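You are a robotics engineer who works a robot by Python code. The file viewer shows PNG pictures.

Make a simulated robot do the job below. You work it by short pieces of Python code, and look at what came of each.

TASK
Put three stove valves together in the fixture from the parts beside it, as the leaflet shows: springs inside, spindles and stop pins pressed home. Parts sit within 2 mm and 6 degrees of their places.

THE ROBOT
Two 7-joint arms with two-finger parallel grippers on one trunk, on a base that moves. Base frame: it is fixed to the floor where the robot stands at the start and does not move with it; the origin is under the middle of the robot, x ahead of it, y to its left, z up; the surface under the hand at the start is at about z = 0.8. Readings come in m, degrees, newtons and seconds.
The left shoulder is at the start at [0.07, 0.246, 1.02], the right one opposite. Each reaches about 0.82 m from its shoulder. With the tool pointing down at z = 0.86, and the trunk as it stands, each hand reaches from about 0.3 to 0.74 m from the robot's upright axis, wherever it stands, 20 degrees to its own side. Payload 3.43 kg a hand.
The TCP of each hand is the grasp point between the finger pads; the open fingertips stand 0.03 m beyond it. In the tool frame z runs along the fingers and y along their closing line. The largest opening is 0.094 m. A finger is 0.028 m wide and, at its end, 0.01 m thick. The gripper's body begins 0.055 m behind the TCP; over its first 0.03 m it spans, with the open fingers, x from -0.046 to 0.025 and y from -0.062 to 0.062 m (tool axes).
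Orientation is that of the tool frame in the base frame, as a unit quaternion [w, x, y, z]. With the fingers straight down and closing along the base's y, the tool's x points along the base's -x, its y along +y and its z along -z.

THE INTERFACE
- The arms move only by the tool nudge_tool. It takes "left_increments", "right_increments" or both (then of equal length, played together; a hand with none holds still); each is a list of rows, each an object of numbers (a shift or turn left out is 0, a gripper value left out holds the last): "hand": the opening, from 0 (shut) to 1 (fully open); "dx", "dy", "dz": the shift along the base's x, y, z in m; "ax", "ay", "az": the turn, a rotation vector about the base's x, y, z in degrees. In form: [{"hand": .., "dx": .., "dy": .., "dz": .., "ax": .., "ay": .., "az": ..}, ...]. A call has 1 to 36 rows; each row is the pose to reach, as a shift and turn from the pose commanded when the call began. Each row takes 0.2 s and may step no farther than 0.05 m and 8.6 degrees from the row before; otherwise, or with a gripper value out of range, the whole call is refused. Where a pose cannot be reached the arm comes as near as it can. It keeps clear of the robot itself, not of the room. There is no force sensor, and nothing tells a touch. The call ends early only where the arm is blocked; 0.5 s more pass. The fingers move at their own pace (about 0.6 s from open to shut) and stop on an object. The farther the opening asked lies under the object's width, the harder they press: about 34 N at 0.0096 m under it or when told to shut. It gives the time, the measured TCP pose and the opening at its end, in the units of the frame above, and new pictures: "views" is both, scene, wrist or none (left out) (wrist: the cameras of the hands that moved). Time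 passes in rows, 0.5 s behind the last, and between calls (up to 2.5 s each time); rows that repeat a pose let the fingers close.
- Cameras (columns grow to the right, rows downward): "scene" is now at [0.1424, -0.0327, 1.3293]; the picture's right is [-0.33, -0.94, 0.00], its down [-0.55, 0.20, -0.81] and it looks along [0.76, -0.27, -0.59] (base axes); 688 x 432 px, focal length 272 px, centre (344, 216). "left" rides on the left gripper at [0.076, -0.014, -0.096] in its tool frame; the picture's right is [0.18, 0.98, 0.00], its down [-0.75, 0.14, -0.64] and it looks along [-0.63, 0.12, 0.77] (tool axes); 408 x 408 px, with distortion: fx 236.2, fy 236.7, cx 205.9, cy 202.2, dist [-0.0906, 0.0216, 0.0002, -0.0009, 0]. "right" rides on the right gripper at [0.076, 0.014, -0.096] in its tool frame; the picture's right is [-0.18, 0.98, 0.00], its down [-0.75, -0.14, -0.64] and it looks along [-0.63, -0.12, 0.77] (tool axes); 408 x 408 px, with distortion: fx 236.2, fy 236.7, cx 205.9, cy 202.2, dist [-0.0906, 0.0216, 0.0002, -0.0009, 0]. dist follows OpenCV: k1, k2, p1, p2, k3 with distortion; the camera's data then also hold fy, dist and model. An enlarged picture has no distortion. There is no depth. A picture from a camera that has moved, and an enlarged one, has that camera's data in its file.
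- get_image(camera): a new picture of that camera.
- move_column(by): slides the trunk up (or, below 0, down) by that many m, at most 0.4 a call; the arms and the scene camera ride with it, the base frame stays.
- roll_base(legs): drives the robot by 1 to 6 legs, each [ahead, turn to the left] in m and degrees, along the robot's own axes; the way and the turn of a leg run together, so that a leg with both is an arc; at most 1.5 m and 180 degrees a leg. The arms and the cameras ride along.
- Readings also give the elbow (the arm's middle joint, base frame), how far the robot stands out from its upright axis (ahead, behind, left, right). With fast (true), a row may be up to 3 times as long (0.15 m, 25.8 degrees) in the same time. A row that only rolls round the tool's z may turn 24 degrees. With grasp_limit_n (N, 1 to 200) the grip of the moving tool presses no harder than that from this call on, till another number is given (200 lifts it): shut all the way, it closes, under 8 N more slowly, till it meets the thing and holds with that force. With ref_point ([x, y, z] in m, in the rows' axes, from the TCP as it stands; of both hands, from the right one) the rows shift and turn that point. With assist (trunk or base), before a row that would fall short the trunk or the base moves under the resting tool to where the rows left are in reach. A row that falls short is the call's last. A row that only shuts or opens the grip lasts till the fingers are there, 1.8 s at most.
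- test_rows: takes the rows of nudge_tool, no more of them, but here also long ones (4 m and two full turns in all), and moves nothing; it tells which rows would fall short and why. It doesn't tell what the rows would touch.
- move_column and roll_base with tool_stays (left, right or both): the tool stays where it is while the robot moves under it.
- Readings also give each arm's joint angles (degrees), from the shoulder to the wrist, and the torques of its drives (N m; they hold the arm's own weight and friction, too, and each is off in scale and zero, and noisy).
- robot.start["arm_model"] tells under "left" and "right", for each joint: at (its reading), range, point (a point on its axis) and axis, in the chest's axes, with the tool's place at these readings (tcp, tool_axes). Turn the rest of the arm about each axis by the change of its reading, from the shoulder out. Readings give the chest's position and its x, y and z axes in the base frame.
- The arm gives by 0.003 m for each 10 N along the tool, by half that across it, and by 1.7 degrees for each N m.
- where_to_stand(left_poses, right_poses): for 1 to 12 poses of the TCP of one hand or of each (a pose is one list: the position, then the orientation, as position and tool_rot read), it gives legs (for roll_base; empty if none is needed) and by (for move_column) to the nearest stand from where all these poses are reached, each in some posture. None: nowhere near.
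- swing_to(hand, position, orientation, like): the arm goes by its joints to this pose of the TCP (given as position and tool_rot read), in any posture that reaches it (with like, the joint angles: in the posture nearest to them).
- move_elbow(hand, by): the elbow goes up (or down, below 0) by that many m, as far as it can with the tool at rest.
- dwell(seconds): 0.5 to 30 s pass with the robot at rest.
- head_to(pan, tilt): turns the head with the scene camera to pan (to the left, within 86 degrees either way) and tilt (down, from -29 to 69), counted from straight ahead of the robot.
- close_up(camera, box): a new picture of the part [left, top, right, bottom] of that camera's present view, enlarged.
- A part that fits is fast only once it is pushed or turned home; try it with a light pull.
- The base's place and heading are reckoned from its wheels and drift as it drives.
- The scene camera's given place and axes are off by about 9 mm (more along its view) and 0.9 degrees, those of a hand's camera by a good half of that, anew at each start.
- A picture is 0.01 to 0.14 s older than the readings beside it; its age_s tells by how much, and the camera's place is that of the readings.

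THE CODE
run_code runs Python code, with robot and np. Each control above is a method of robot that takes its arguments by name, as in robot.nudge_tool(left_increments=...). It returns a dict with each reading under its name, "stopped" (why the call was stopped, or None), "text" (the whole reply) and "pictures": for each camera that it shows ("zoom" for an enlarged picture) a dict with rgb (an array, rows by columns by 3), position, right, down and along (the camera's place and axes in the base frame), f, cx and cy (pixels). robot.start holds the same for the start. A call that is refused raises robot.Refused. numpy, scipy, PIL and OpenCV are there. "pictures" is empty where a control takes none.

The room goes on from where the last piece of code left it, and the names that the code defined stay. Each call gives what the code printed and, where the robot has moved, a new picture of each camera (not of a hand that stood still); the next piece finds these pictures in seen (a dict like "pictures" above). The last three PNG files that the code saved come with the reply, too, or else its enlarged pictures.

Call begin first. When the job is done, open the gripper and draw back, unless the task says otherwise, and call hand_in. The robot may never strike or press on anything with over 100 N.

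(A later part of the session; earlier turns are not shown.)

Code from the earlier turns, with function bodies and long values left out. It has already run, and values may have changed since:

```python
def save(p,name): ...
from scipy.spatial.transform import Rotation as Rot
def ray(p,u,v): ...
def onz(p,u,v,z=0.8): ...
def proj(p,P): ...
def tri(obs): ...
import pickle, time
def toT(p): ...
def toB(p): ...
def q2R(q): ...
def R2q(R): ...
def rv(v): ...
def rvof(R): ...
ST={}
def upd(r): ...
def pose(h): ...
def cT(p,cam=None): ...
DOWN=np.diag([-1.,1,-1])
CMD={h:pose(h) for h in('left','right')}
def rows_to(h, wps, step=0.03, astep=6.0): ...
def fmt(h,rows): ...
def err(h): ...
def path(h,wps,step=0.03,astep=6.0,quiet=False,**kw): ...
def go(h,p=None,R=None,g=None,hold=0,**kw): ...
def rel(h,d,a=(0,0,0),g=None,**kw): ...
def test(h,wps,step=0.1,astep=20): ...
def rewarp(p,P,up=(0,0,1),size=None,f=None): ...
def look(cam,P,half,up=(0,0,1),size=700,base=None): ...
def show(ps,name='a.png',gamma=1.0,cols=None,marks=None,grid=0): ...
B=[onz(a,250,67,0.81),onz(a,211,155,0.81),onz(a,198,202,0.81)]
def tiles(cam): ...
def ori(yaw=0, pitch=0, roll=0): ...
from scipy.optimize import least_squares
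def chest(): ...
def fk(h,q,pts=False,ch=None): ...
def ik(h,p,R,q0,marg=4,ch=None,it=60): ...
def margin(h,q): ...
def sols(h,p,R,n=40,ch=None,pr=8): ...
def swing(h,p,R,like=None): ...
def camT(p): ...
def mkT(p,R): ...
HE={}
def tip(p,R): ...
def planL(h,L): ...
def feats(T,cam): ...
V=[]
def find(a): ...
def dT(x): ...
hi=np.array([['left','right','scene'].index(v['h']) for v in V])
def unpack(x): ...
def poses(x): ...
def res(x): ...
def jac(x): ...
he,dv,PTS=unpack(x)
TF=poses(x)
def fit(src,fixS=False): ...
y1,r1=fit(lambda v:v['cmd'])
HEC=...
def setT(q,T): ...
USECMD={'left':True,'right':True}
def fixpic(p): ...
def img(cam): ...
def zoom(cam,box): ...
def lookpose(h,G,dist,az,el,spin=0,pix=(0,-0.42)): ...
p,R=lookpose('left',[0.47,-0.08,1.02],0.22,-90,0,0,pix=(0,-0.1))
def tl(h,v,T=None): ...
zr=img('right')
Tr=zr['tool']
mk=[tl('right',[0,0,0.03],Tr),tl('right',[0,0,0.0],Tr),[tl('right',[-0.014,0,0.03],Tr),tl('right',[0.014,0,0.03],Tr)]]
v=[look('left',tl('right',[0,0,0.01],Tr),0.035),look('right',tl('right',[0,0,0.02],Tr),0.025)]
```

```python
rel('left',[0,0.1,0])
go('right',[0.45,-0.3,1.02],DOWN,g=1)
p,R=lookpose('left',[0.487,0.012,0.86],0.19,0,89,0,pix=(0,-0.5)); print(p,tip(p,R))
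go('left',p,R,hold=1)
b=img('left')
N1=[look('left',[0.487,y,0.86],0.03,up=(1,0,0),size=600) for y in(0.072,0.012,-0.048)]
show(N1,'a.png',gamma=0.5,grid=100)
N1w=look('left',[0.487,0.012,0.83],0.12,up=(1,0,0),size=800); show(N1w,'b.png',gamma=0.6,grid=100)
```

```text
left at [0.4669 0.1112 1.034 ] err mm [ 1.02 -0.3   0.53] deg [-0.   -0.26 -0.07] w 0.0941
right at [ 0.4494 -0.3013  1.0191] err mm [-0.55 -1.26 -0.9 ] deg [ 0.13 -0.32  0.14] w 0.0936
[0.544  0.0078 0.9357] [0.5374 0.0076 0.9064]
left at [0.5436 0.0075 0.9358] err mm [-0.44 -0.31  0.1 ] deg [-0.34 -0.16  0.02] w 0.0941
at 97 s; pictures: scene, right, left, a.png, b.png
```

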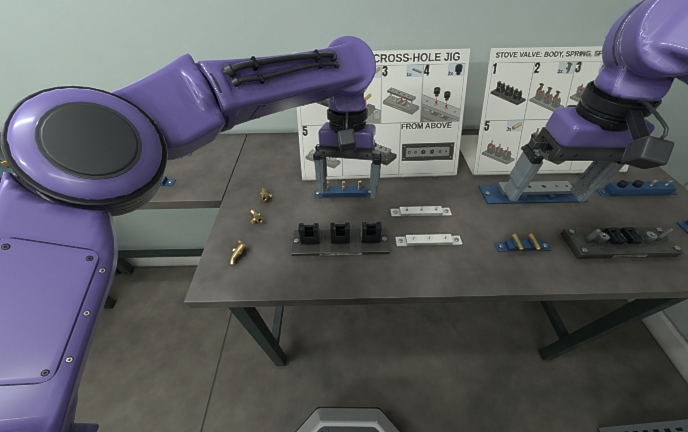

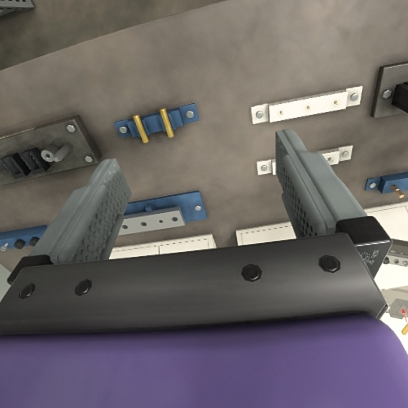

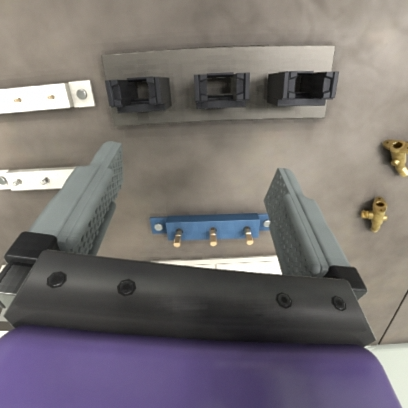

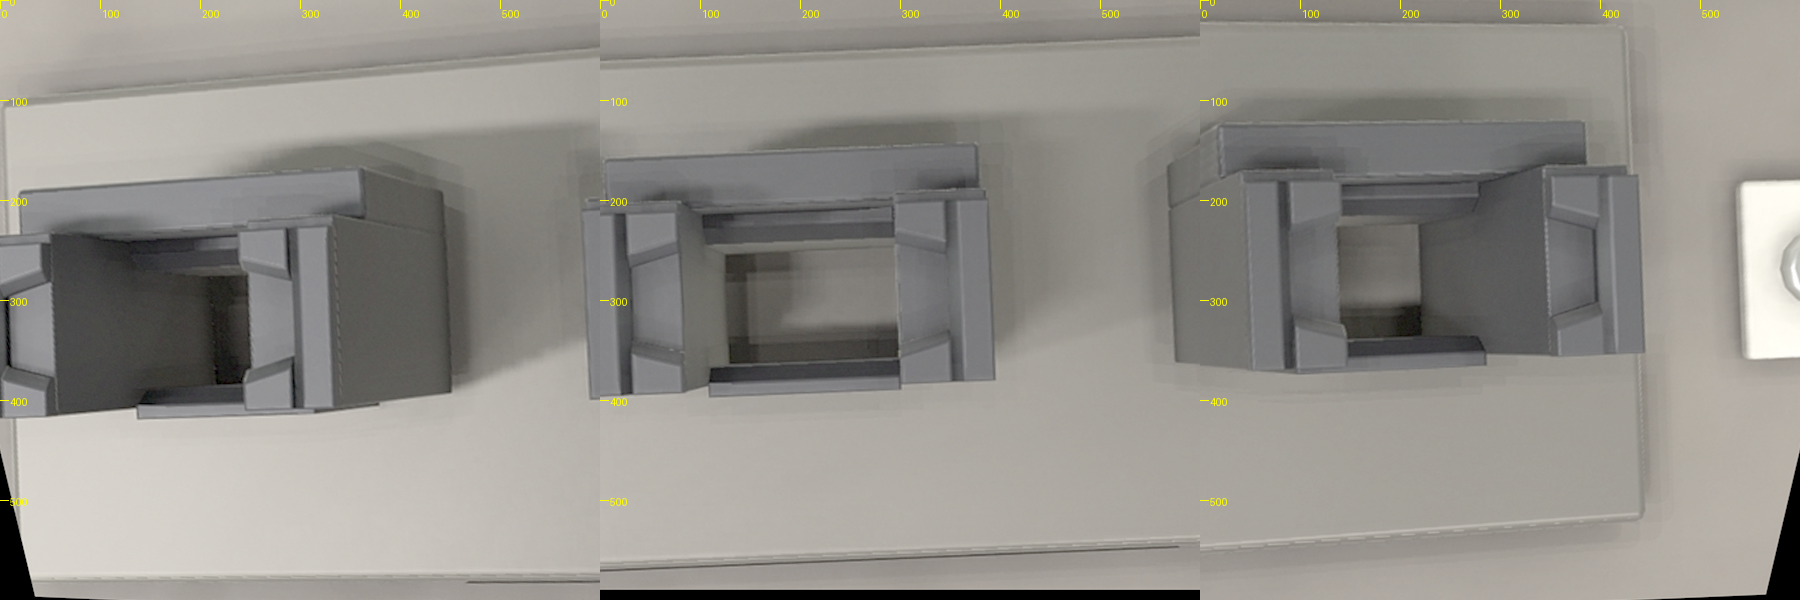

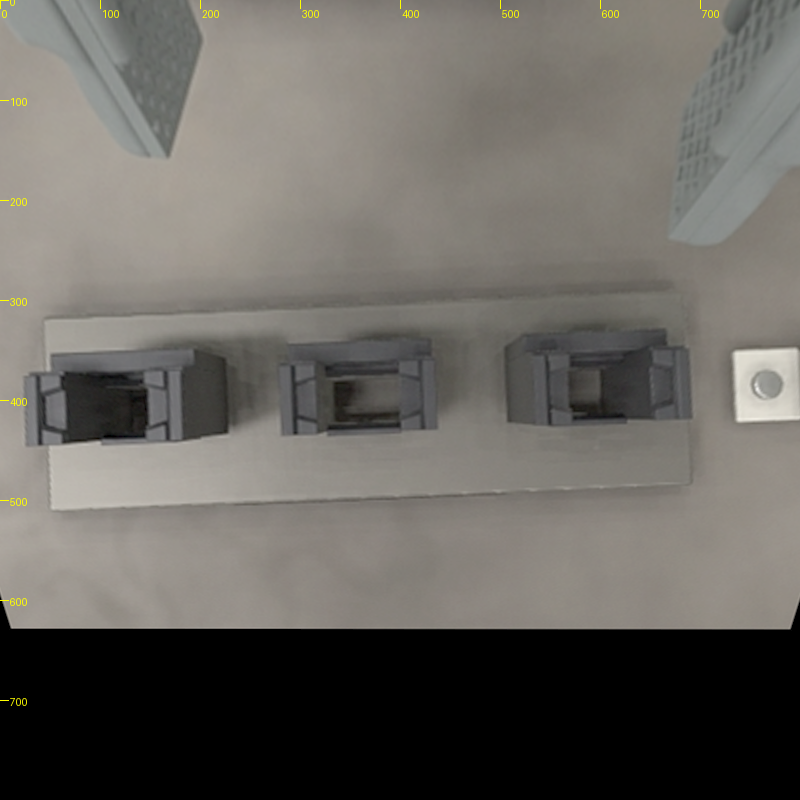

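```python
p,R=lookpose('left',[0.487,0.022,0.86],0.22,-15,20,0,pix=(0,-0.35)); print(p,tip(p,R))
test('left',[([0.45,0.03,0.96],R,None),(p,R,None)])
path('left',[([0.45,0.03,0.96],R,None),(p,R,None,1)])
N2=[look('left',[0.487,y,0.85],0.035,size=600) for y in(0.082,0.022,-0.038)]
show(N2,'a.png',gamma=0.5,grid=100)
```

```text
[0.4111 0.038  0.9343] [0.4329 0.032  0.9146]
every row is in reach
left at [0.4108 0.0393 0.9349] err mm [-0.22  1.29  0.64] deg [-0.1   0.02  0.04] w 0.0941
at 100 s; pictures: scene, left, a.png
```

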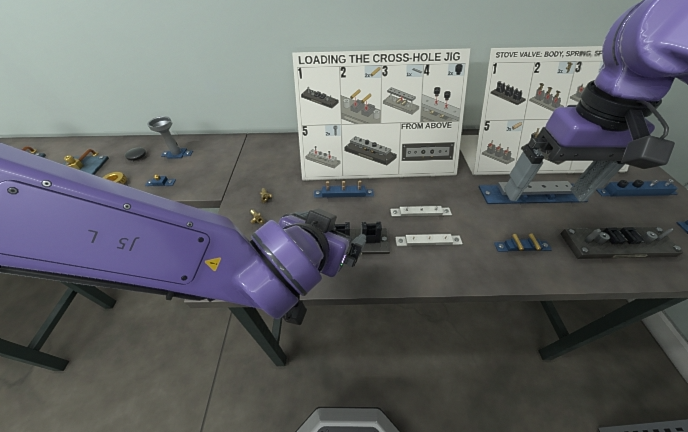

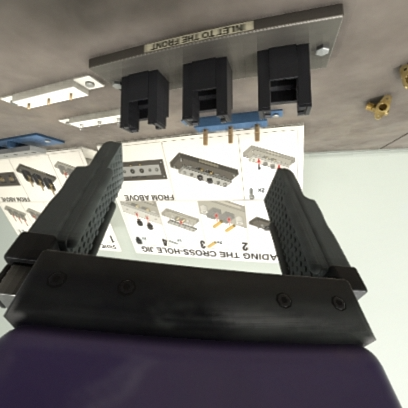

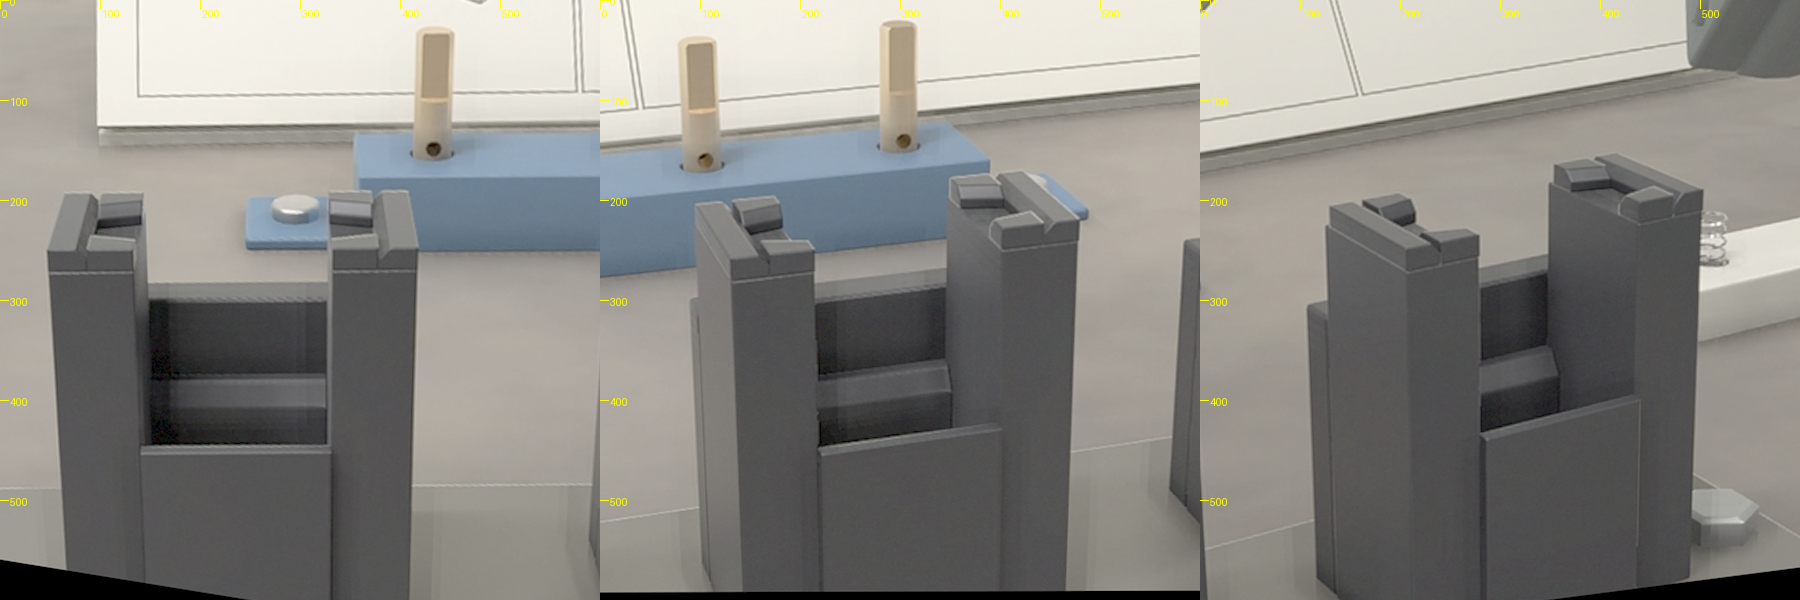

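```python
for i,(a,b) in [(0,((333,407),(418,249))),(0,((327,226),(408,190))),(1,((395,379),(479,220))),(1,((387,198),(421,171))),(2,((444,352),(502,190))),(2,((437,175),(417,154))),
   (0,((246,409),(331,252))),(1,((301,383),(401,229))),(2,((348,355),(436,202))),(1,((300,389),(400,430))),(1,((110,396),(219,455))),(1,((84,392),(215,254))),(2,((147,370),(279,237)))]:
    print(i,tri([(N1[i],*a),(N2[i],*b)]))
for i,uv in[(0,(48,251)),(0,(63,194)),(1,(131,263)),(1,(95,203)),(2,(206,250)),(2,(130,205))]: print(i,onz(N2[i],*uv,0.8625))
```

```text
0 (array([0.4763, 0.0686, 0.8606]), [0.23, 0.23])
0 (array([0.4943, 0.0691, 0.861 ]), [0.3, 0.3])
1 (array([0.4792, 0.0028, 0.8608]), [0.28, 0.28])
1 (array([0.4972, 0.0036, 0.8608]), [0.33, 0.33])
2 (array([ 0.4818, -0.0629,  0.861 ]), [0.23, 0.23])
2 (array([ 0.4998, -0.0624,  0.8608]), [0.09, 0.09])
0 (array([0.476 , 0.0779, 0.8603]), [0.35, 0.35])
1 (array([0.4788, 0.0121, 0.8608]), [0.31, 0.31])
2 (array([ 0.4814, -0.0529,  0.8611]), [0.13, 0.13])
1 (array([0.4775, 0.0122, 0.8363]), [0.29, 0.29])
1 (array([0.4768, 0.0337, 0.8363]), [0.49, 0.49])
1 (array([0.4778, 0.0337, 0.8603]), [0.26, 0.26])
2 (array([ 0.4802, -0.0319,  0.8608]), [0.34, 0.34])
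0 [0.4702 0.1082 0.8625]
0 [0.4878 0.1092 0.8625]
1 [0.4721 0.0443 0.8625]
1 [0.4916 0.0448 0.8625]
2 [ 0.4759 -0.0202  0.8625]
2 [ 0.494  -0.0199  0.8625]
at 100 s; pictures: none, as the robot has not moved
```

```python
go('left',[0.45,0.1,0.98],ori(0,20))
Q=rv([0,0,-2.3]); TH=np.radians(-40.4); RT=Rot.from_euler('z',TH).as_matrix()
for h in CMD: CMD[h]=(Q@CMD[h][0],Q@CMD[h][1])
B=[Q@b for b in B]; print(B)
NEST=[Q@np.array(x) for x in([0.4846,0.0890,0.8608],[0.4873,0.0232,0.8608],[0.4899,-0.0424,0.8608])];print(NEST)
BV=[[],[],[]]
def bview(idx,G,dist,az,el,up=(0,0,1),pix=(0,-0.45),spin=0):
    p,R=lookpose('left',G,dist,az,el,spin,pix); print(p,tip(p,R))
    assert tip(p,R)[2]>0.85
    go('left',p,R,hold=1)
    for i in idx: BV[i].append(look('left',B[i],0.032,up=up,size=640))
bview([0],B[0],0.2,0,89,up=(1,0,0))
bview([1,2],(B[1]+B[2])/2,0.21,0,89,up=(1,0,0))
bview([1,2],(B[1]+B[2])/2,0.22,0,40)
bview([0],B[0],0.2,-75,45)
show([BV[0][0],BV[1][0],BV[2][0],BV[0][1],BV[1][1],BV[2][1]],'a.png',cols=3,grid=100,gamma=0.8)
```

```text
left at [0.4498 0.1003 0.9806] err mm [-0.2   0.33  0.6 ] deg [-0.33  0.22  0.14] w 0.0941
[array([0.4632, 0.2145, 0.81  ]), array([0.5607, 0.1932, 0.81  ]), array([0.6337, 0.1873, 0.81  ])]
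[array([0.4878, 0.0695, 0.8608]), array([0.4878, 0.0036, 0.8608]), array([ 0.4878, -0.062 ,  0.8608])]
[0.5153 0.2103 0.8933] [0.5075 0.2101 0.8644]
left at [0.5155 0.2118 0.8932] err mm [ 0.14  1.48 -0.14] deg [-0.17  0.11  0.12] w 0.0941
[0.6492 0.1861 0.9033] [0.6414 0.1859 0.8744]
left at [0.6469 0.1864 0.9027] err mm [-2.34  0.28 -0.63] deg [-0.14  0.    0.12] w 0.0941
[0.5532 0.1861 0.9169] [0.57   0.1859 0.892 ]
left at [0.5531 0.186  0.918 ] err mm [-0.11 -0.06  1.12] deg [-0.05 -0.03 -0.22] w 0.0941
[0.4539 0.2331 0.9062] [0.4574 0.219  0.8799]
left at [0.454  0.2323 0.9063] err mm [ 0.09 -0.73  0.13] deg [ 0.02 -0.11 -0.02] w 0.0941
at 111 s; pictures: scene, left, a.png
```

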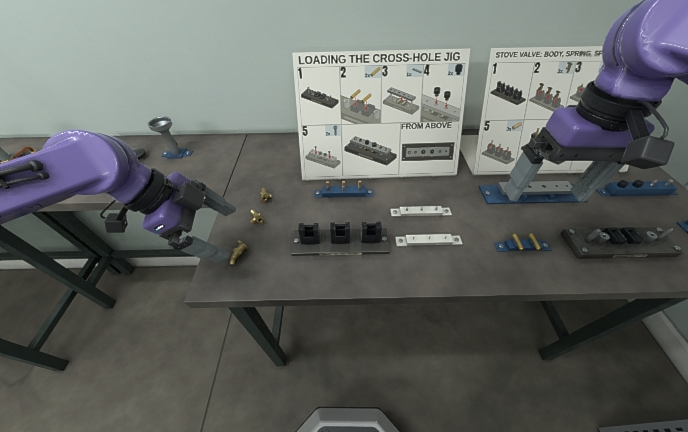

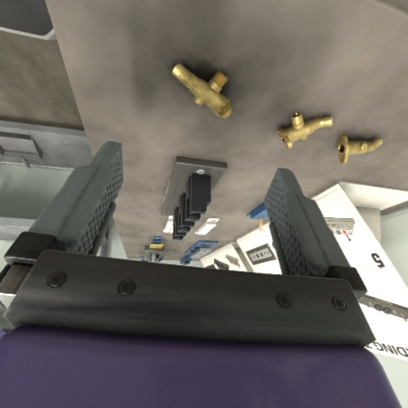

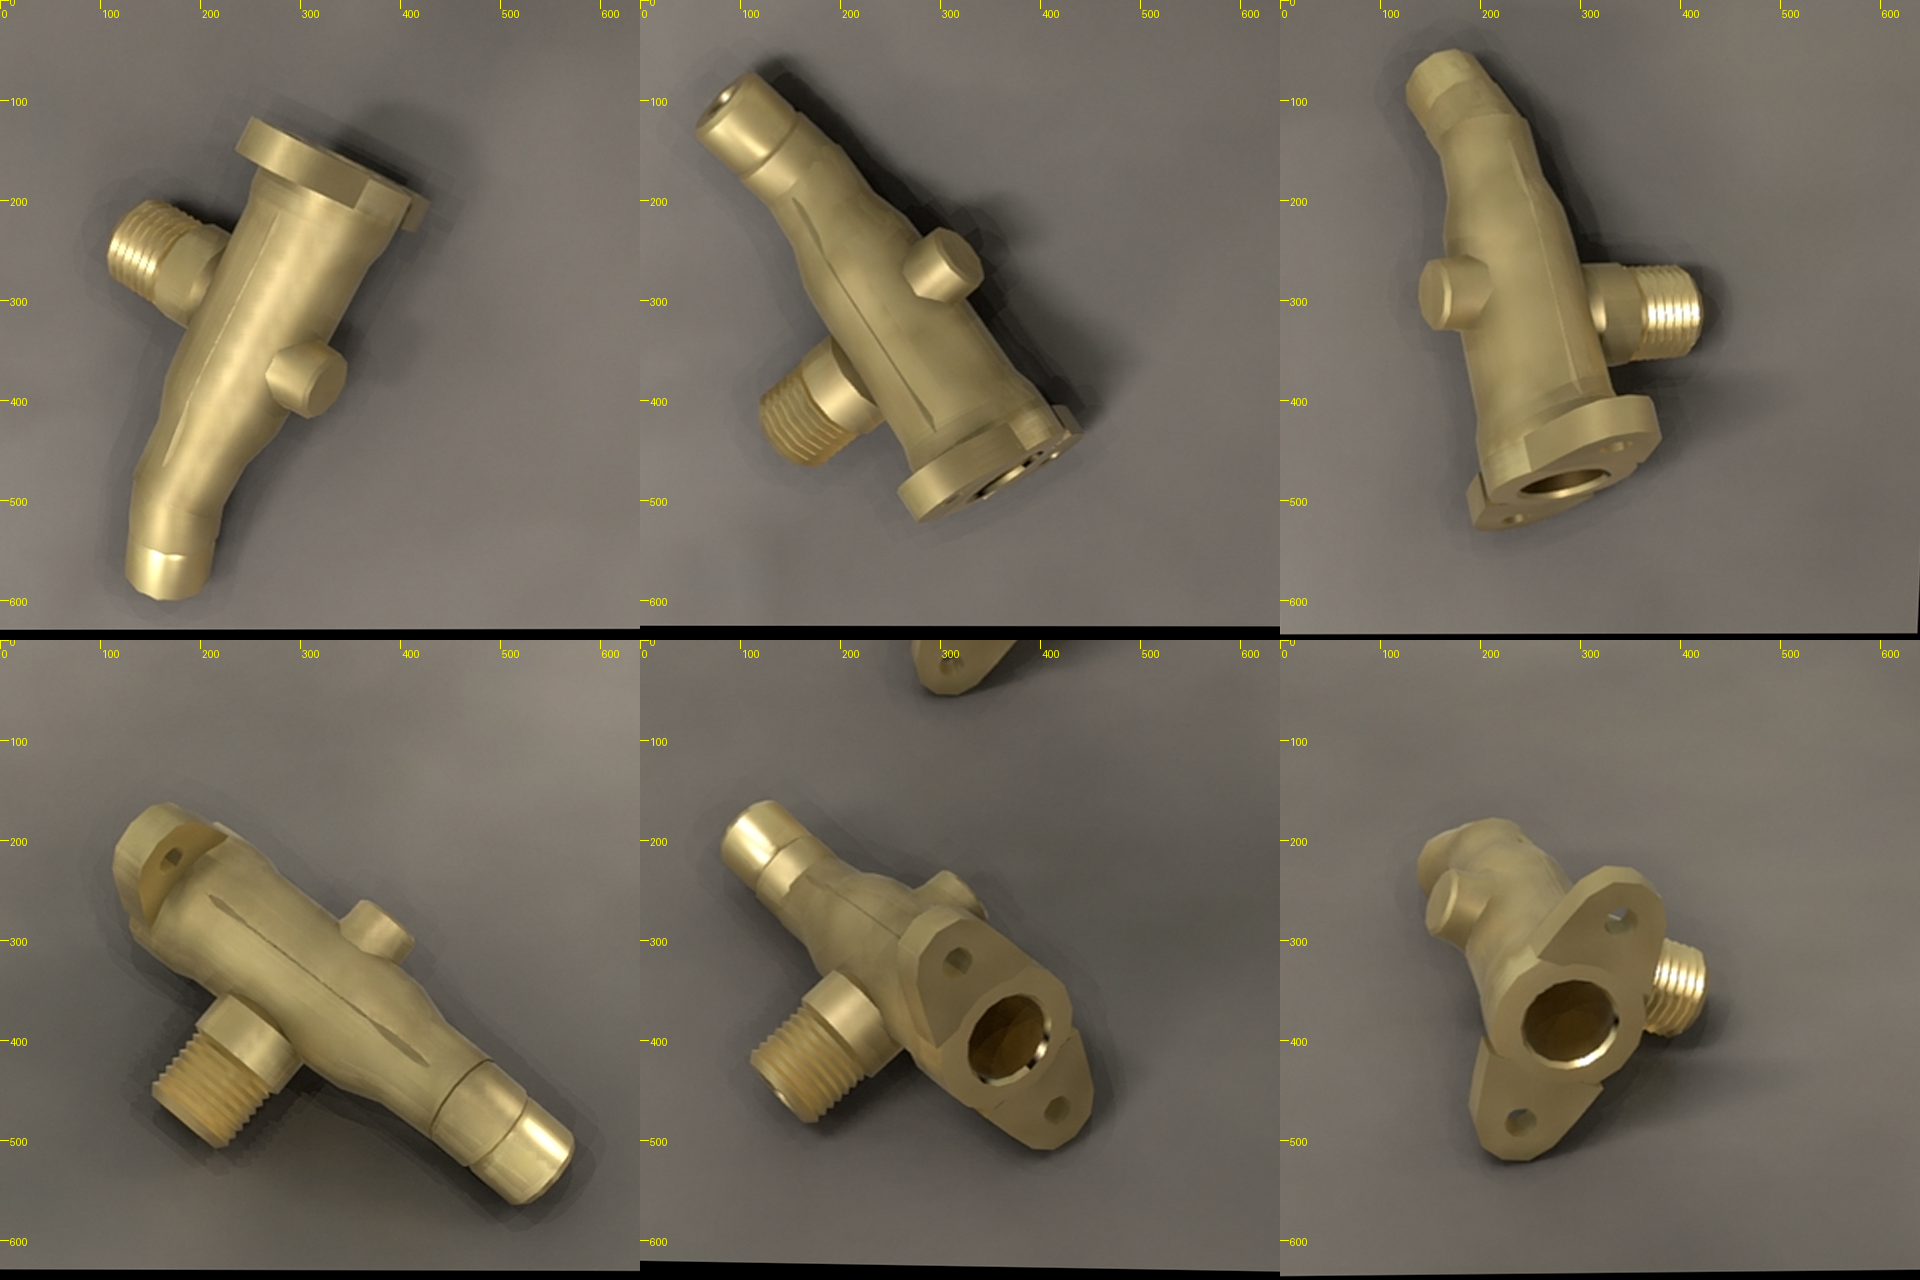

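```python
KP={1:dict(bore=((365,479),(369,399)),hu=((310,502),(318,322)),hl=((418,452),(417,469)),boss=((318,254),(323,252)),noz=((84,97),(102,185)),inl=((145,435),(141,450))),
2:dict(bore=((284,481),(291,383)),hu=((340,446),(340,280)),hl=((233,519),(240,482)),boss=((155,295),(163,264)),noz=((160,72),(165,222)),inl=((400,308),(402,345))),
0:dict(boss=((324,382),(388,278)),noz=((166,578),(545,535)),inl=((135,240),(187,476)))}
K3={}
for i in KP:
    K3[i]={}
    for k,(a,b) in KP[i].items():
        X,e=tri([(BV[i][0],*a),(BV[i][1],*b)]);K3[i][k]=X;print(i,k,X,e)
for i in(1,2):
    k=K3[i];y=k['hu']-k['hl'];print('holes',np.linalg.norm(y));y/=np.linalg.norm(y)
    x=k['boss']-k['inl'];x-=y*(x@y);x/=np.linalg.norm(x);z=np.cross(x,y)
    if z@(k['bore']-k['noz'])<0:y=-y;z=-z
    R=np.array([x,y,z]).T
    for n in k: print(i,n,(R.T@(k[n]-k['bore'])*1000).round(1))
```

```text
1 bore [0.5457 0.1885 0.8155] [0.16, 0.16]
1 hu [0.5458 0.1935 0.8257] [0.44, 0.44]
1 hl [0.5461 0.1833 0.8047] [0.23, 0.23]
1 boss [0.5677 0.1932 0.8126] [0.18, 0.18]
1 noz [0.5828 0.217  0.8074] [0.27, 0.27]
1 inl [0.5479 0.2109 0.8048] [0.44, 0.44]
2 bore [0.6169 0.1905 0.8144] [0.27, 0.27]
2 hu [0.619  0.1857 0.8246] [0.01, 0.01]
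2 hl [0.6143 0.1955 0.8048] [0.36, 0.36]
2 boss [0.6349 0.2031 0.8161] [0.32, 0.32]
2 noz [0.6613 0.2039 0.8042] [0.04, 0.04]
2 inl [0.6359 0.1789 0.8052] [0.05, 0.05]
0 boss [0.4567 0.214  0.8169] [0.31, 0.31]
0 noz [0.4367 0.2302 0.8033] [0.1, 0.1]
0 inl [0.4713 0.2333 0.8048] [0.07, 0.07]
holes 0.02339426272527016
1 bore [0. 0. 0.]
1 hu [ 0.2 11.4 -0.2]
1 hl [  0.2 -12.   -0.2]
1 boss [ 11.9  -0.8 -19.2]
1 noz [  6.2   4.8 -46.8]
1 inl [-15.7   0.2 -19.2]
holes 0.022557913066977665
2 bore [0. 0. 0.]
2 hu [  0.2 -11.4   0.4]
2 hl [ 0.2 11.1  0.4]
2 boss [ 11.4   0.3 -18.7]
2 noz [  6.1   5.5 -46.7]
2 inl [-15.1  -1.  -18.7]
at 111 s; pictures: none, as the robot has not moved
```

```python
BM=dict(bore=[0,0,0],hp=[0,11.4,0],hm=[0,-11.4,0],boss=[11.7,0,-19],inl=[-15.6,0,-19],noz=[6.1,5.1,-46.7]);BM={k:np.array(v)/1000 for k,v in BM.items()}
def fitpose(obs,T0,M=BM,prior=None):
    def f(x):
        T=T0@dT(x);o=[]
        for p,k,u,v in obs:
            P=T[:3,:3]@(M[k] if isinstance(k,str) else np.array(k))+T[:3,3];o.append((proj(p,P)-[u,v])*np.linalg.norm(P-p['position'])/p['f']*1000)
        o=np.ravel(o)
        return o if prior is None else np.r_[o,x*np.array(prior)]
    s=least_squares(f,np.zeros(6),x_scale=1e-3);print('rms mm',np.sqrt(np.mean(s.fun**2)).round(2));return T0@dT(s.x)
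def kabsch(A,Bq):
    A=np.array(A);Bq=np.array(Bq);R=Rot.align_vectors(Bq-Bq.mean(0),A-A.mean(0))[0].as_matrix();return mkT(Bq.mean(0)-R@A.mean(0),R)
def ap(T,v): return np.array(v)@T[:3,:3].T+T[:3,3]
def circ(c,r,n=24,ax=2):
    t=np.linspace(0,2*np.pi,n+1);a=np.zeros((n+1,3));i,j=[k for k in range(3) if k!=ax];a[:,i]=r*np.cos(t);a[:,j]=r*np.sin(t);return a+np.array(c)
def bodymarks(T):
    L=[circ([0,0,0],.0045),circ([0,0,0],.0078),circ(BM['hp'],.0014),circ(BM['hm'],.0014),circ(BM['boss'],.003,ax=0),circ(BM['inl'],.0046,ax=0),np.array([[0,0,0],[0,0,-.028],BM['noz']])]
    return [ap(T,l) for l in L]
TB={}
for i in range(3):
    nm={'hu':'hp' if i==1 else 'hm','hl':'hm' if i==1 else 'hp'}
    T0=kabsch([BM[nm.get(k,k)] for k in K3[i]],list(K3[i].values()))
    obs=[(BV[i][j],nm.get(k,k),*KP[i][k][j]) for k in KP[i] for j in(0,1)]
    if i==0: obs+=[(BV[0][0],'bore',342,160),(BV[0][1],[0,-.0114,-.004],173,218)]
    TB[i]=fitpose(obs,T0);print(TB[i])
show([BV[0][0],BV[1][0],BV[2][0],BV[0][1],BV[1][1],BV[2][1]],'a.png',cols=3,marks=sum([bodymarks(TB[i]) for i in range(3)],[]))
def tailgrasp(T):
    a=ap(T,[0,0,-.027]);b=ap(T,BM['noz']);d=b-a;d[2]=0;d/=np.linalg.norm(d)
    z=np.array([0,0,-1.]);R=np.array([d,np.cross(z,d),z]).T
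    p=a+d*0.0135;p[2]=0.8025+0.03
    return p,R
for i in range(3):
    p,R=tailgrasp(TB[i]);print(i,p,rvof(R@DOWN.T),ik('left',p,R,[120,40,70,100,-20,-110,[70,-50,-70][i]]))
    Ti=np.linalg.inv(mkT(p,R))@TB[i];print(Ti, ap(Ti,BM['inl']+[0,0,-.0048]),ap(Ti,BM['boss']+[0,0,-.0035]))
```

```text
rms mm 0.3
[[-0.5649 -0.0666  0.8225  0.4787]
 [-0.7091 -0.4705 -0.5251  0.2123]
 [ 0.4219 -0.8799  0.2185  0.8158]
 [ 0.      0.      0.      1.    ]]
rms mm 0.27
[[ 0.7154  0.0003 -0.6987  0.5458]
 [-0.6302  0.432  -0.6451  0.1885]
 [ 0.3017  0.9019  0.3093  0.8153]
 [ 0.      0.      0.      1.    ]]
rms mm 0.26
[[-0.0363 -0.2085 -0.9773  0.6168]
 [ 0.9008  0.4166 -0.1224  0.1905]
 [ 0.4327 -0.8848  0.1727  0.8146]
 [ 0.      0.      0.      1.    ]]
0 [0.4432 0.2289 0.8325] [  0.       0.     -10.2661] (array([115.6231,  62.3971,  62.0747, 119.4293, -53.1482, -96.048 ,  73.9678]), True)
[[ 0.4295 -0.0183 -0.9029 -0.0379]
 [-0.7985 -0.4748 -0.3702 -0.01  ]
 [-0.4219  0.8799 -0.2185  0.0167]
 [ 0.      0.      0.      1.    ]] [-0.0231  0.0113  0.0285] [-0.0125 -0.011   0.0167]
1 [0.5762 0.213  0.8325] [  -0.       -0.     -148.5972] (array([102.7919,  42.684 ,  72.4041,  84.8294, -49.5464, -98.7245, -76.7051]), True)
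[[ 0.2823  0.2254 -0.9325 -0.0387]
 [ 0.9107 -0.3686  0.1866  0.005 ]
 [-0.3017 -0.9019 -0.3093  0.0172]
 [ 0.      0.      0.      1.    ]] [-0.0209 -0.0136  0.0293] [-0.0144  0.0115  0.0206]
2 [0.6549 0.2004 0.8325] [  -0.       -0.     -150.8297] (array([ 99.451 ,  25.6843,  71.0669,  55.1256, -43.7559, -99.7889, -91.401 ]), True)
[[ 0.4074  0.021  -0.913  -0.0382]
 [-0.8043 -0.4654 -0.3695 -0.01  ]
 [-0.4327  0.8848 -0.1727  0.0179]
 [ 0.      0.      0.      1.    ]] [-0.0228  0.0114  0.0288] [-0.0128 -0.0111  0.0168]
at 111 s; pictures: a.png
```

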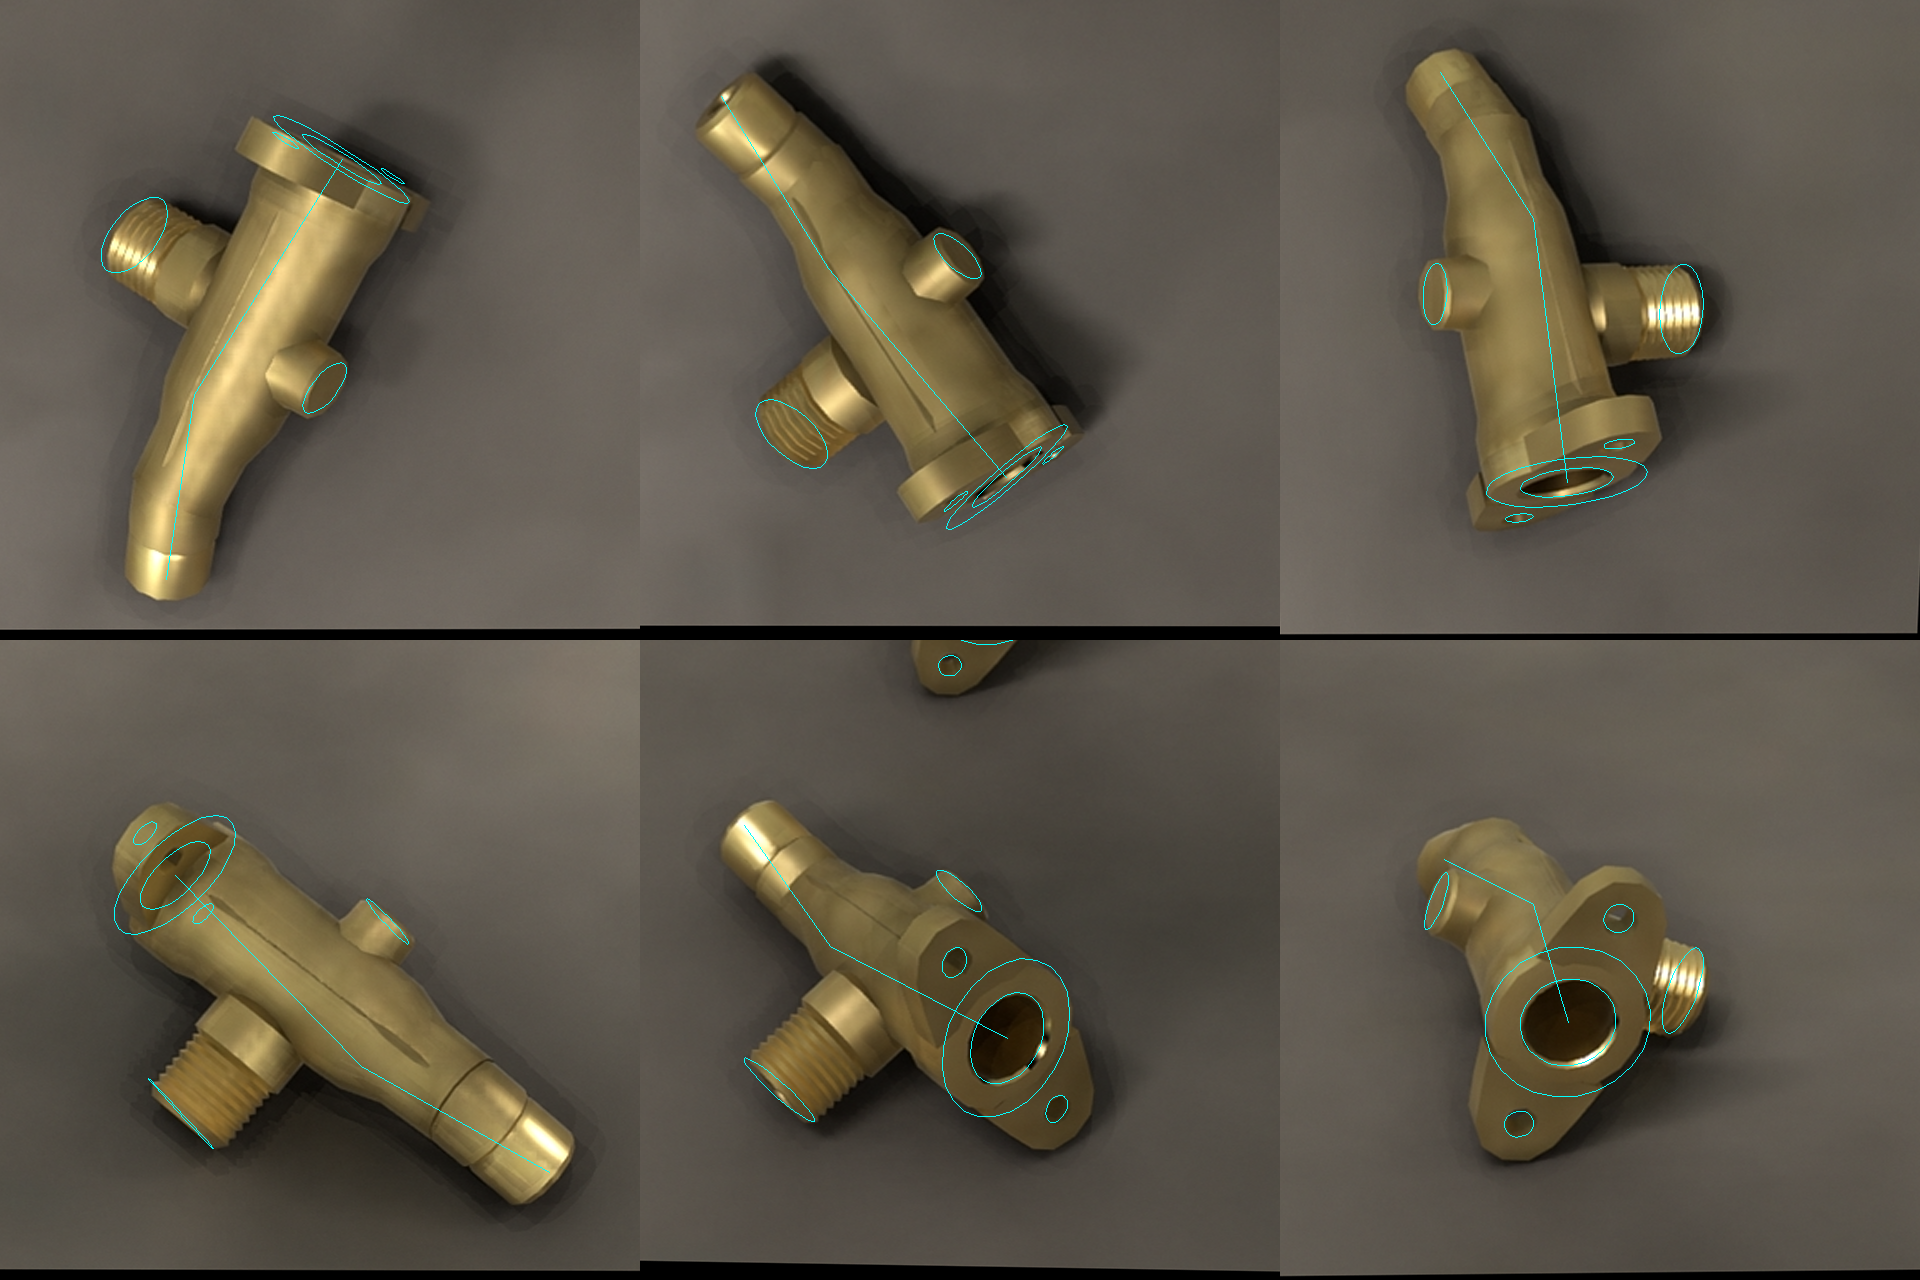

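```python
Cq=rv([0,7.4,0])
for k in BM: BM[k]=Cq@BM[k]
print(BM)
for i in TB: TB[i]=TB[i]@mkT([0,0,0],Cq.T)
show([BV[0][0],BV[1][0],BV[2][0]],'a.png',cols=3,marks=sum([bodymarks(TB[i]) for i in range(3)],[]))
def tailgrasp(T):
    a=ap(T,[0,0,-.028]);b=ap(T,BM['noz']);d=b-a;d[2]=0;d/=np.linalg.norm(d)
    z=np.array([0,0,-1.]);R=np.array([d,np.cross(z,d),z]).T
    p=a+d*0.0135;p[2]=0.802+0.03
    return p,R
TI={}
for i in range(3):
    p,R=tailgrasp(TB[i]);print(i,p,rvof(R@DOWN.T))
    TI[i]=Ti=np.linalg.inv(mkT(p,R))@TB[i];print(Ti, ap(Ti,BM['inl']+[0,0,-.0048]),ap(Ti,BM['boss']+[0,0,-.0035]))
# right tool relative to body: yaw +90 (camera at body's -y)
RB=mkT([0,0,0.03-0.0035],ori(90))
print(RB)
for y in(90,-90): print(y); sols('right',[0.488,0.004,0.89],ori(y),pr=3)
```

```text
{'bore': array([0., 0., 0.]), 'hp': array([0.    , 0.0114, 0.    ]), 'hm': array([ 0.    , -0.0114,  0.    ]), 'boss': array([ 0.0092,  0.    , -0.0203]), 'inl': array([-0.0179,  0.    , -0.0168]), 'noz': array([ 0.    ,  0.0051, -0.0471])}
0 [0.441  0.2286 0.832 ] [  0.       0.     -18.4392]
[[ 0.1871 -0.0856 -0.9786 -0.0409]
 [-0.875  -0.4674 -0.1264 -0.0035]
 [-0.4466  0.8799 -0.1624  0.0162]
 [ 0.      0.      0.      1.    ]] [-0.0231  0.0149  0.0278] [-0.0158 -0.0085  0.016 ]
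1 [0.5781 0.2129 0.832 ] [  -0.       -0.     -139.4503]
[[ 0.0104  0.2811 -0.9596 -0.0404]
 [ 0.9407 -0.3281 -0.0859 -0.0024]
 [-0.339  -0.9019 -0.2679  0.0167]
 [ 0.      0.      0.      1.    ]] [-0.0198 -0.0174  0.0286] [-0.0174  0.0083  0.02  ]
2 [0.6564 0.202  0.832 ] [  -0.       -0.     -158.9206]
[[ 0.1646 -0.0447 -0.9853 -0.0411]
 [-0.8771 -0.4637 -0.1254 -0.0035]
 [-0.4513  0.8848 -0.1156  0.0174]
 [ 0.      0.      0.      1.    ]] [-0.0227  0.0149  0.028 ] [-0.0161 -0.0086  0.0161]
[[-0.     -1.      0.      0.    ]
 [-1.      0.      0.      0.    ]
 [ 0.      0.     -1.      0.0265]
 [ 0.      0.      0.      1.    ]]
90
[ 95.  14.  94.  85.  54. 118. 121.] m 37 elbow [ 0.35 -0.3   1.05] wrist [0.49 0.   1.08]
[  89.   13.  101.   85.  -48. -126.   24.] m 36 elbow [ 0.35 -0.3   1.02] wrist [0.49 0.   1.08]
[ 83.  12. 108.  85.  32. 134. 110.] m 30 elbow [ 0.35 -0.29  0.99] wrist [0.49 0.   1.08]
-90
[ 97.  14.  91.  85.  58. 115. -58.] m 37 elbow [ 0.35 -0.3   1.06] wrist [0.49 0.   1.08]
[102.  14.  85.  85.  67. 108. -56.] m 37 elbow [ 0.34 -0.3   1.08] wrist [0.49 0.   1.08]
[114.  11.  71.  85.  87.  95. -53.] m 34 elbow [ 0.33 -0.29  1.13] wrist [0.49 0.   1.08]
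at 111 s; pictures: a.png
```

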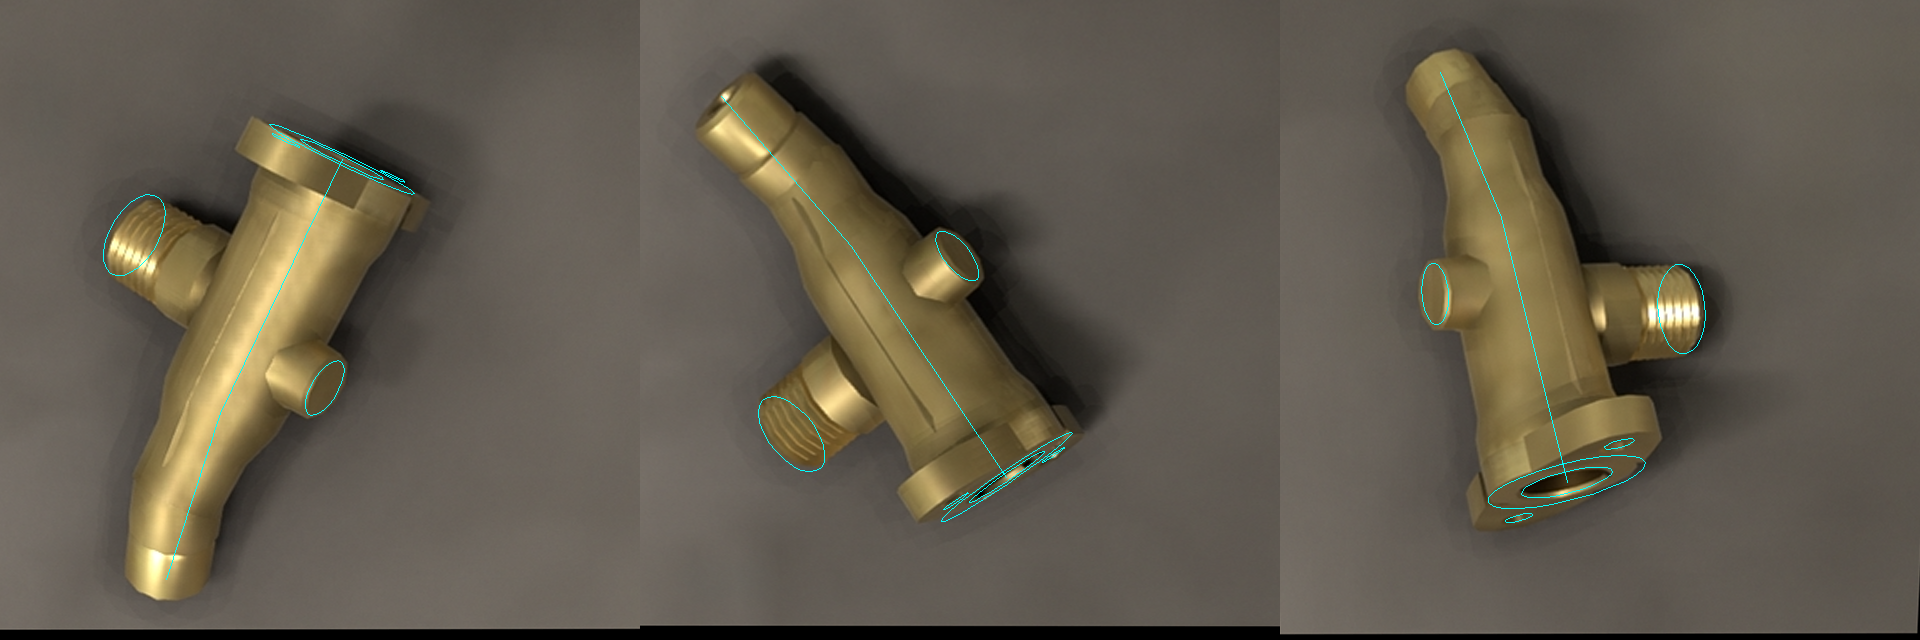

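```python
def handsph(h,p,R,w=0.03,fingers=True):
    S=[]
    s=-1 if h=='left' else 1
    if fingers:
        for z in(0.024,0.012,0,-0.015,-0.03,-0.045):
            for x in(-0.008,0.008):
                for sg in(-1,1): S.append([x,sg*(w/2+(0.005 if z>=0 else 0.009)),z,0.008 if z>=0 else 0.011])
    for x in(-0.031,-0.01,0.01):
        for y in(-0.047,-0.024,0,0.024,0.047):
            S.append([x,y,-0.07,0.021]);S.append([x,y,-0.1,0.025])
    S+=[[0,0,-0.135,0.052],[0,0,-0.19,0.06],[0,0,-0.23,0.06],[0.093,s*0.017,-0.111,0.034],[0.055,s*0.01,-0.135,0.02]]
    S=np.array(S);S[:,:3]=S[:,:3]@R.T+p;return S
def armsph(h,q):
    P=fk(h,q,True)[2];S=[]
    for t in np.linspace(0,1,7): S.append(np.r_[P[3]*(1-t)+P[5]*t,0.065]);S.append(np.r_[P[1]*(1-t)+P[3]*t,0.07])
    return np.array(S)
def sdist(A,Bq): return (np.linalg.norm(A[:,None,:3]-Bq[None,:,:3],axis=2)-A[:,None,3]-Bq[None,:,3]).min()
def hosearch(Ti,RBs,F=[0.47,0.08,0.98],top=8):
    out=[]
    for k,RB_ in RBs.items():
      for psi in range(-180,180,20):
        for tx,ty in[(0,0),(20,0),(35,0),(20,-20),(0,-20),(35,-20)]:
            Tb=mkT(F,rv([tx,ty,0])@rv([0,0,psi]));TL=Tb@np.linalg.inv(Ti);TRr=Tb@RB_
            if TL[1,2]>0.1 or TL[0,2]<-0.3: continue
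            ql,ok=ik('left',TL[:3,3],TL[:3,:3],[120,45,70,105,-30,-60,0],it=30)
            if not ok: continue
            yaw=(psi+k+60)%360-60
            qr,ok=ik('right',TRr[:3,3],TRr[:3,:3],[120,15,70,90,-30,-95,85-yaw],it=30)
            if not ok: continue
            A=np.r_[handsph('left',TL[:3,3],TL[:3,:3],fingers=False),armsph('left',ql)];Bq=np.r_[handsph('right',TRr[:3,3],TRr[:3,:3],fingers=False),armsph('right',qr)]
            out.append((min(margin('left',ql),margin('right',qr),abs(ql[5])-10,abs(qr[5])-10),k,psi,tx,ty,round(sdist(A,Bq),3),round((A[:,2]-A[:,3]).min(),3),ql.round(0),qr.round(0)))
    out.sort(key=lambda x:-x[0])
    for o in out[:top]: print(round(o[0]),*o[1:])
    return out
t=time.time()
for i in(0,1):
    print('body',i)
    o=hosearch(TI[i],{90:RB},top=6);o=hosearch(TI[i],{-90:mkT(RB[:3,3],ori(-90))},top=3)
print(time.time()-t)
print(ik('right',np.array([0.488,0.07,0.89]),ori(-90),[110,14,75,85,-35,-100,-160]))
```

```text
body 0
39 90 140 20 -20 0.061 0.902 [100.  62.  84. 105. -15. -71. -57.] [ 129.   16.   76.  100.  -51.  -69. -131.]
36 90 140 35 -20 0.061 0.948 [111.  59.  79. 105. -23. -78. -41.] [ 122.   26.   78.  108.  -61.  -54. -134.]
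31 90 140 20 0 0.061 0.895 [100.  61.  82. 101.  -5. -78. -42.] [ 122.   12.   79.   83.  -26.  -86. -141.]
24 90 140 35 0 0.061 0.943 [110.  57.  77. 100. -10. -86. -28.] [ 115.   23.   83.   92.  -32.  -71. -148.]
24 90 140 0 -20 0.061 0.845 [ 83.  62.  93. 101.   1. -69. -78.] [ 134.    1.   72.   86.  -37.  -90. -127.]
24 90 160 0 -20 0.061 0.827 [ 75.  73.  97. 117.  -2. -40. -91.] [ 134.    1.   72.   86.  -37.  -90. -147.]
44 -90 140 35 0 0.054 0.943 [110.  57.  77. 100. -10. -86. -28.] [115.  22.  83.  92. -32. -71.  32.]
39 -90 140 20 -20 0.054 0.902 [100.  62.  84. 105. -15. -71. -57.] [129.  16.  76. 100. -51. -69.  49.]
36 -90 140 35 -20 0.054 0.948 [111.  59.  79. 105. -23. -78. -41.] [122.  26.  78. 108. -61. -54.  46.]
body 1
39 90 0 20 -20 0.052 0.928 [104.  57.  83.  99. -14. -83. -53.] [129.  16.  76. 100. -51. -69.   9.]
36 90 0 35 -20 0.052 0.95 [113.  53.  78.  99. -19. -90. -38.] [122.  26.  78. 108. -61. -54.   6.]
34 90 20 35 0 0.052 0.95 [118.  61.  73. 110. -26. -75. -21.] [115.  22.  83.  92. -32. -71. -28.]
32 90 20 20 0 0.052 0.913 [108.  67.  78. 112. -21. -65. -35.] [122.  12.  79.  83. -26. -86. -21.]
28 90 20 20 -20 0.052 0.909 [106.  70.  79. 116. -31. -55. -51.] [129.  16.  76. 100. -51. -69. -11.]
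27 90 20 35 -20 0.052 0.95 [118.  65.  74. 117. -40. -65. -33.] [122.  26.  78. 108. -61. -54. -14.]
17 -90 40 35 0 0.057 0.95 [130.  68.  63. 127. -53. -56.  -2.] [115.  22.  83.  92. -32. -71. 132.]
15 -90 40 20 0 0.057 0.907 [120.  75.  67. 129. -51. -42. -15.] [122.  12.  79.  83. -26. -86. 139.]
15 -90 40 0 0 0.057 0.853 [ 97.  79.  78. 129. -27. -25. -51.] [ 127.   -4.   72.   67.  -14. -107.  147.]
2.9431235790252686
(array([ 105.308 ,    0.8714,   81.1245,   73.4687,  -40.0316, -104.4013, -168.    ]), True)
at 111 s; pictures: none, as the robot has not moved
```

```python
def fingmarks(h,T=None,w=None):
    w=ST[h+'_width'] if w is None else w
    return [np.array([tl(h,[x,s*w/2,z],T) for x,z in[(-.014,0.01),(-.014,.03),(.014,.03),(.014,0.01)]]) for s in(-1,1)]
pg,Rg=tailgrasp(TB[0])
path('left',[([0.45,0.23,0.93],CMD['left'][1],0.35),(pg+[0,0,0.06],Rg,0.35),(pg+[0,0,0.022],Rg,0.35,1)])
v=[look('left',ap(TB[0],[0,0,-.03])+[0,0,0.005],0.04,size=600),look('scene',ap(TB[0],[0,0,-.03]),0.05,size=600)]
show(v,'a.png',marks=bodymarks(TB[0])+fingmarks('left',(pg,Rg)))
```

```text
left at [0.4408 0.2286 0.8544] err mm [-0.22 -0.03  0.4 ] deg [-0.23 -0.04  0.02] w 0.0328
at 115 s; pictures: scene, left, a.png
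```

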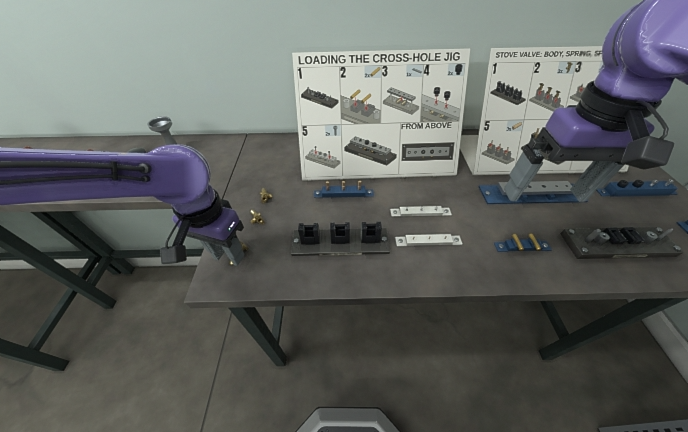

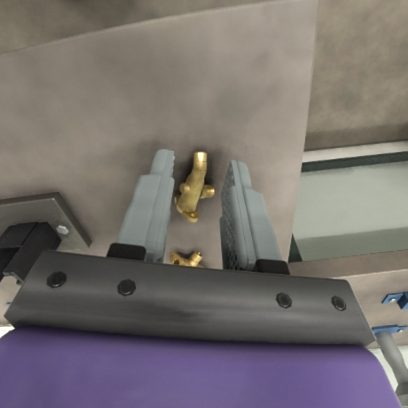

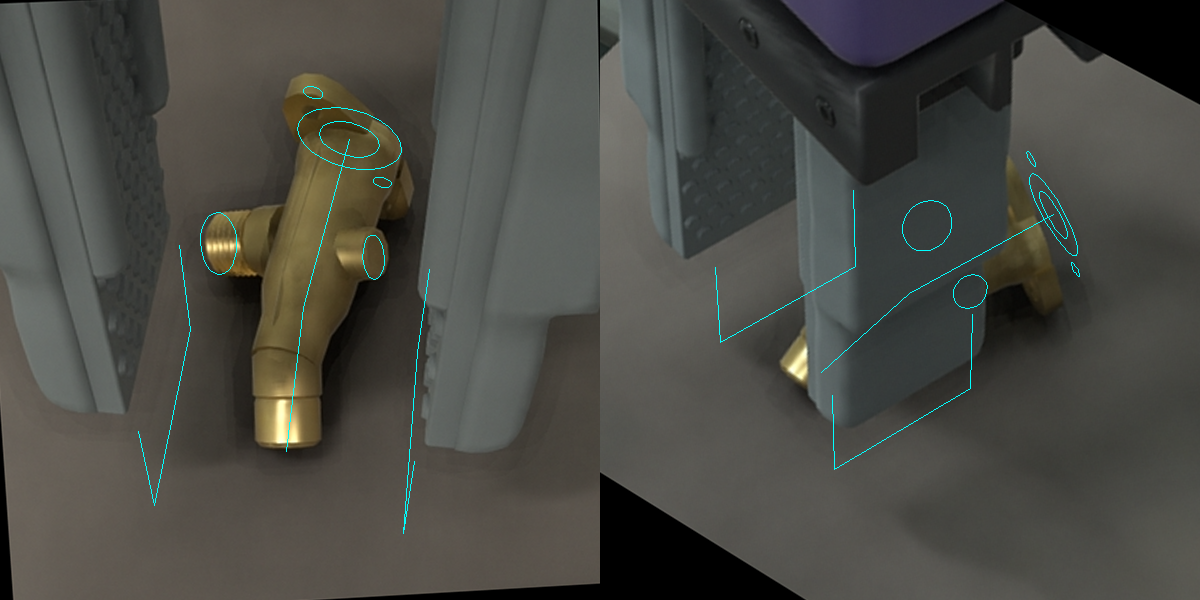

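```python
go('left',pg,Rg,step=0.008,hold=1)
v0=look('left',ap(TB[0],[0,0,-.03]),0.035,size=600)
go('left',g=0,hold=4,grasp_limit_n=25)
v1=look('left',ap(TB[0],[0,0,-.03]),0.035,size=600)
rel('left',[0,0,0.03],step=0.01)
v2=look('left',ap(TB[0],[0,0,-.03])+[0,0,0.03],0.035,size=600)
show([v0,v1,v2],'a.png',marks=bodymarks(TB[0]))
```

```text
left at [0.4396 0.2287 0.8311] err mm [-1.35  0.07 -0.9 ] deg [-0.23 -0.04  0.02] w 0.0328
left at [0.4406 0.228  0.8333] err mm [-0.41 -0.58  1.3 ] deg [-0.23 -0.04  0.02] w 0.0105
left at [0.4415 0.2283 0.8616] err mm [ 0.53 -0.3  -0.4 ] deg [-0.23 -0.04  0.02] w 0.0105
at 119 s; pictures: scene, left, a.png
```

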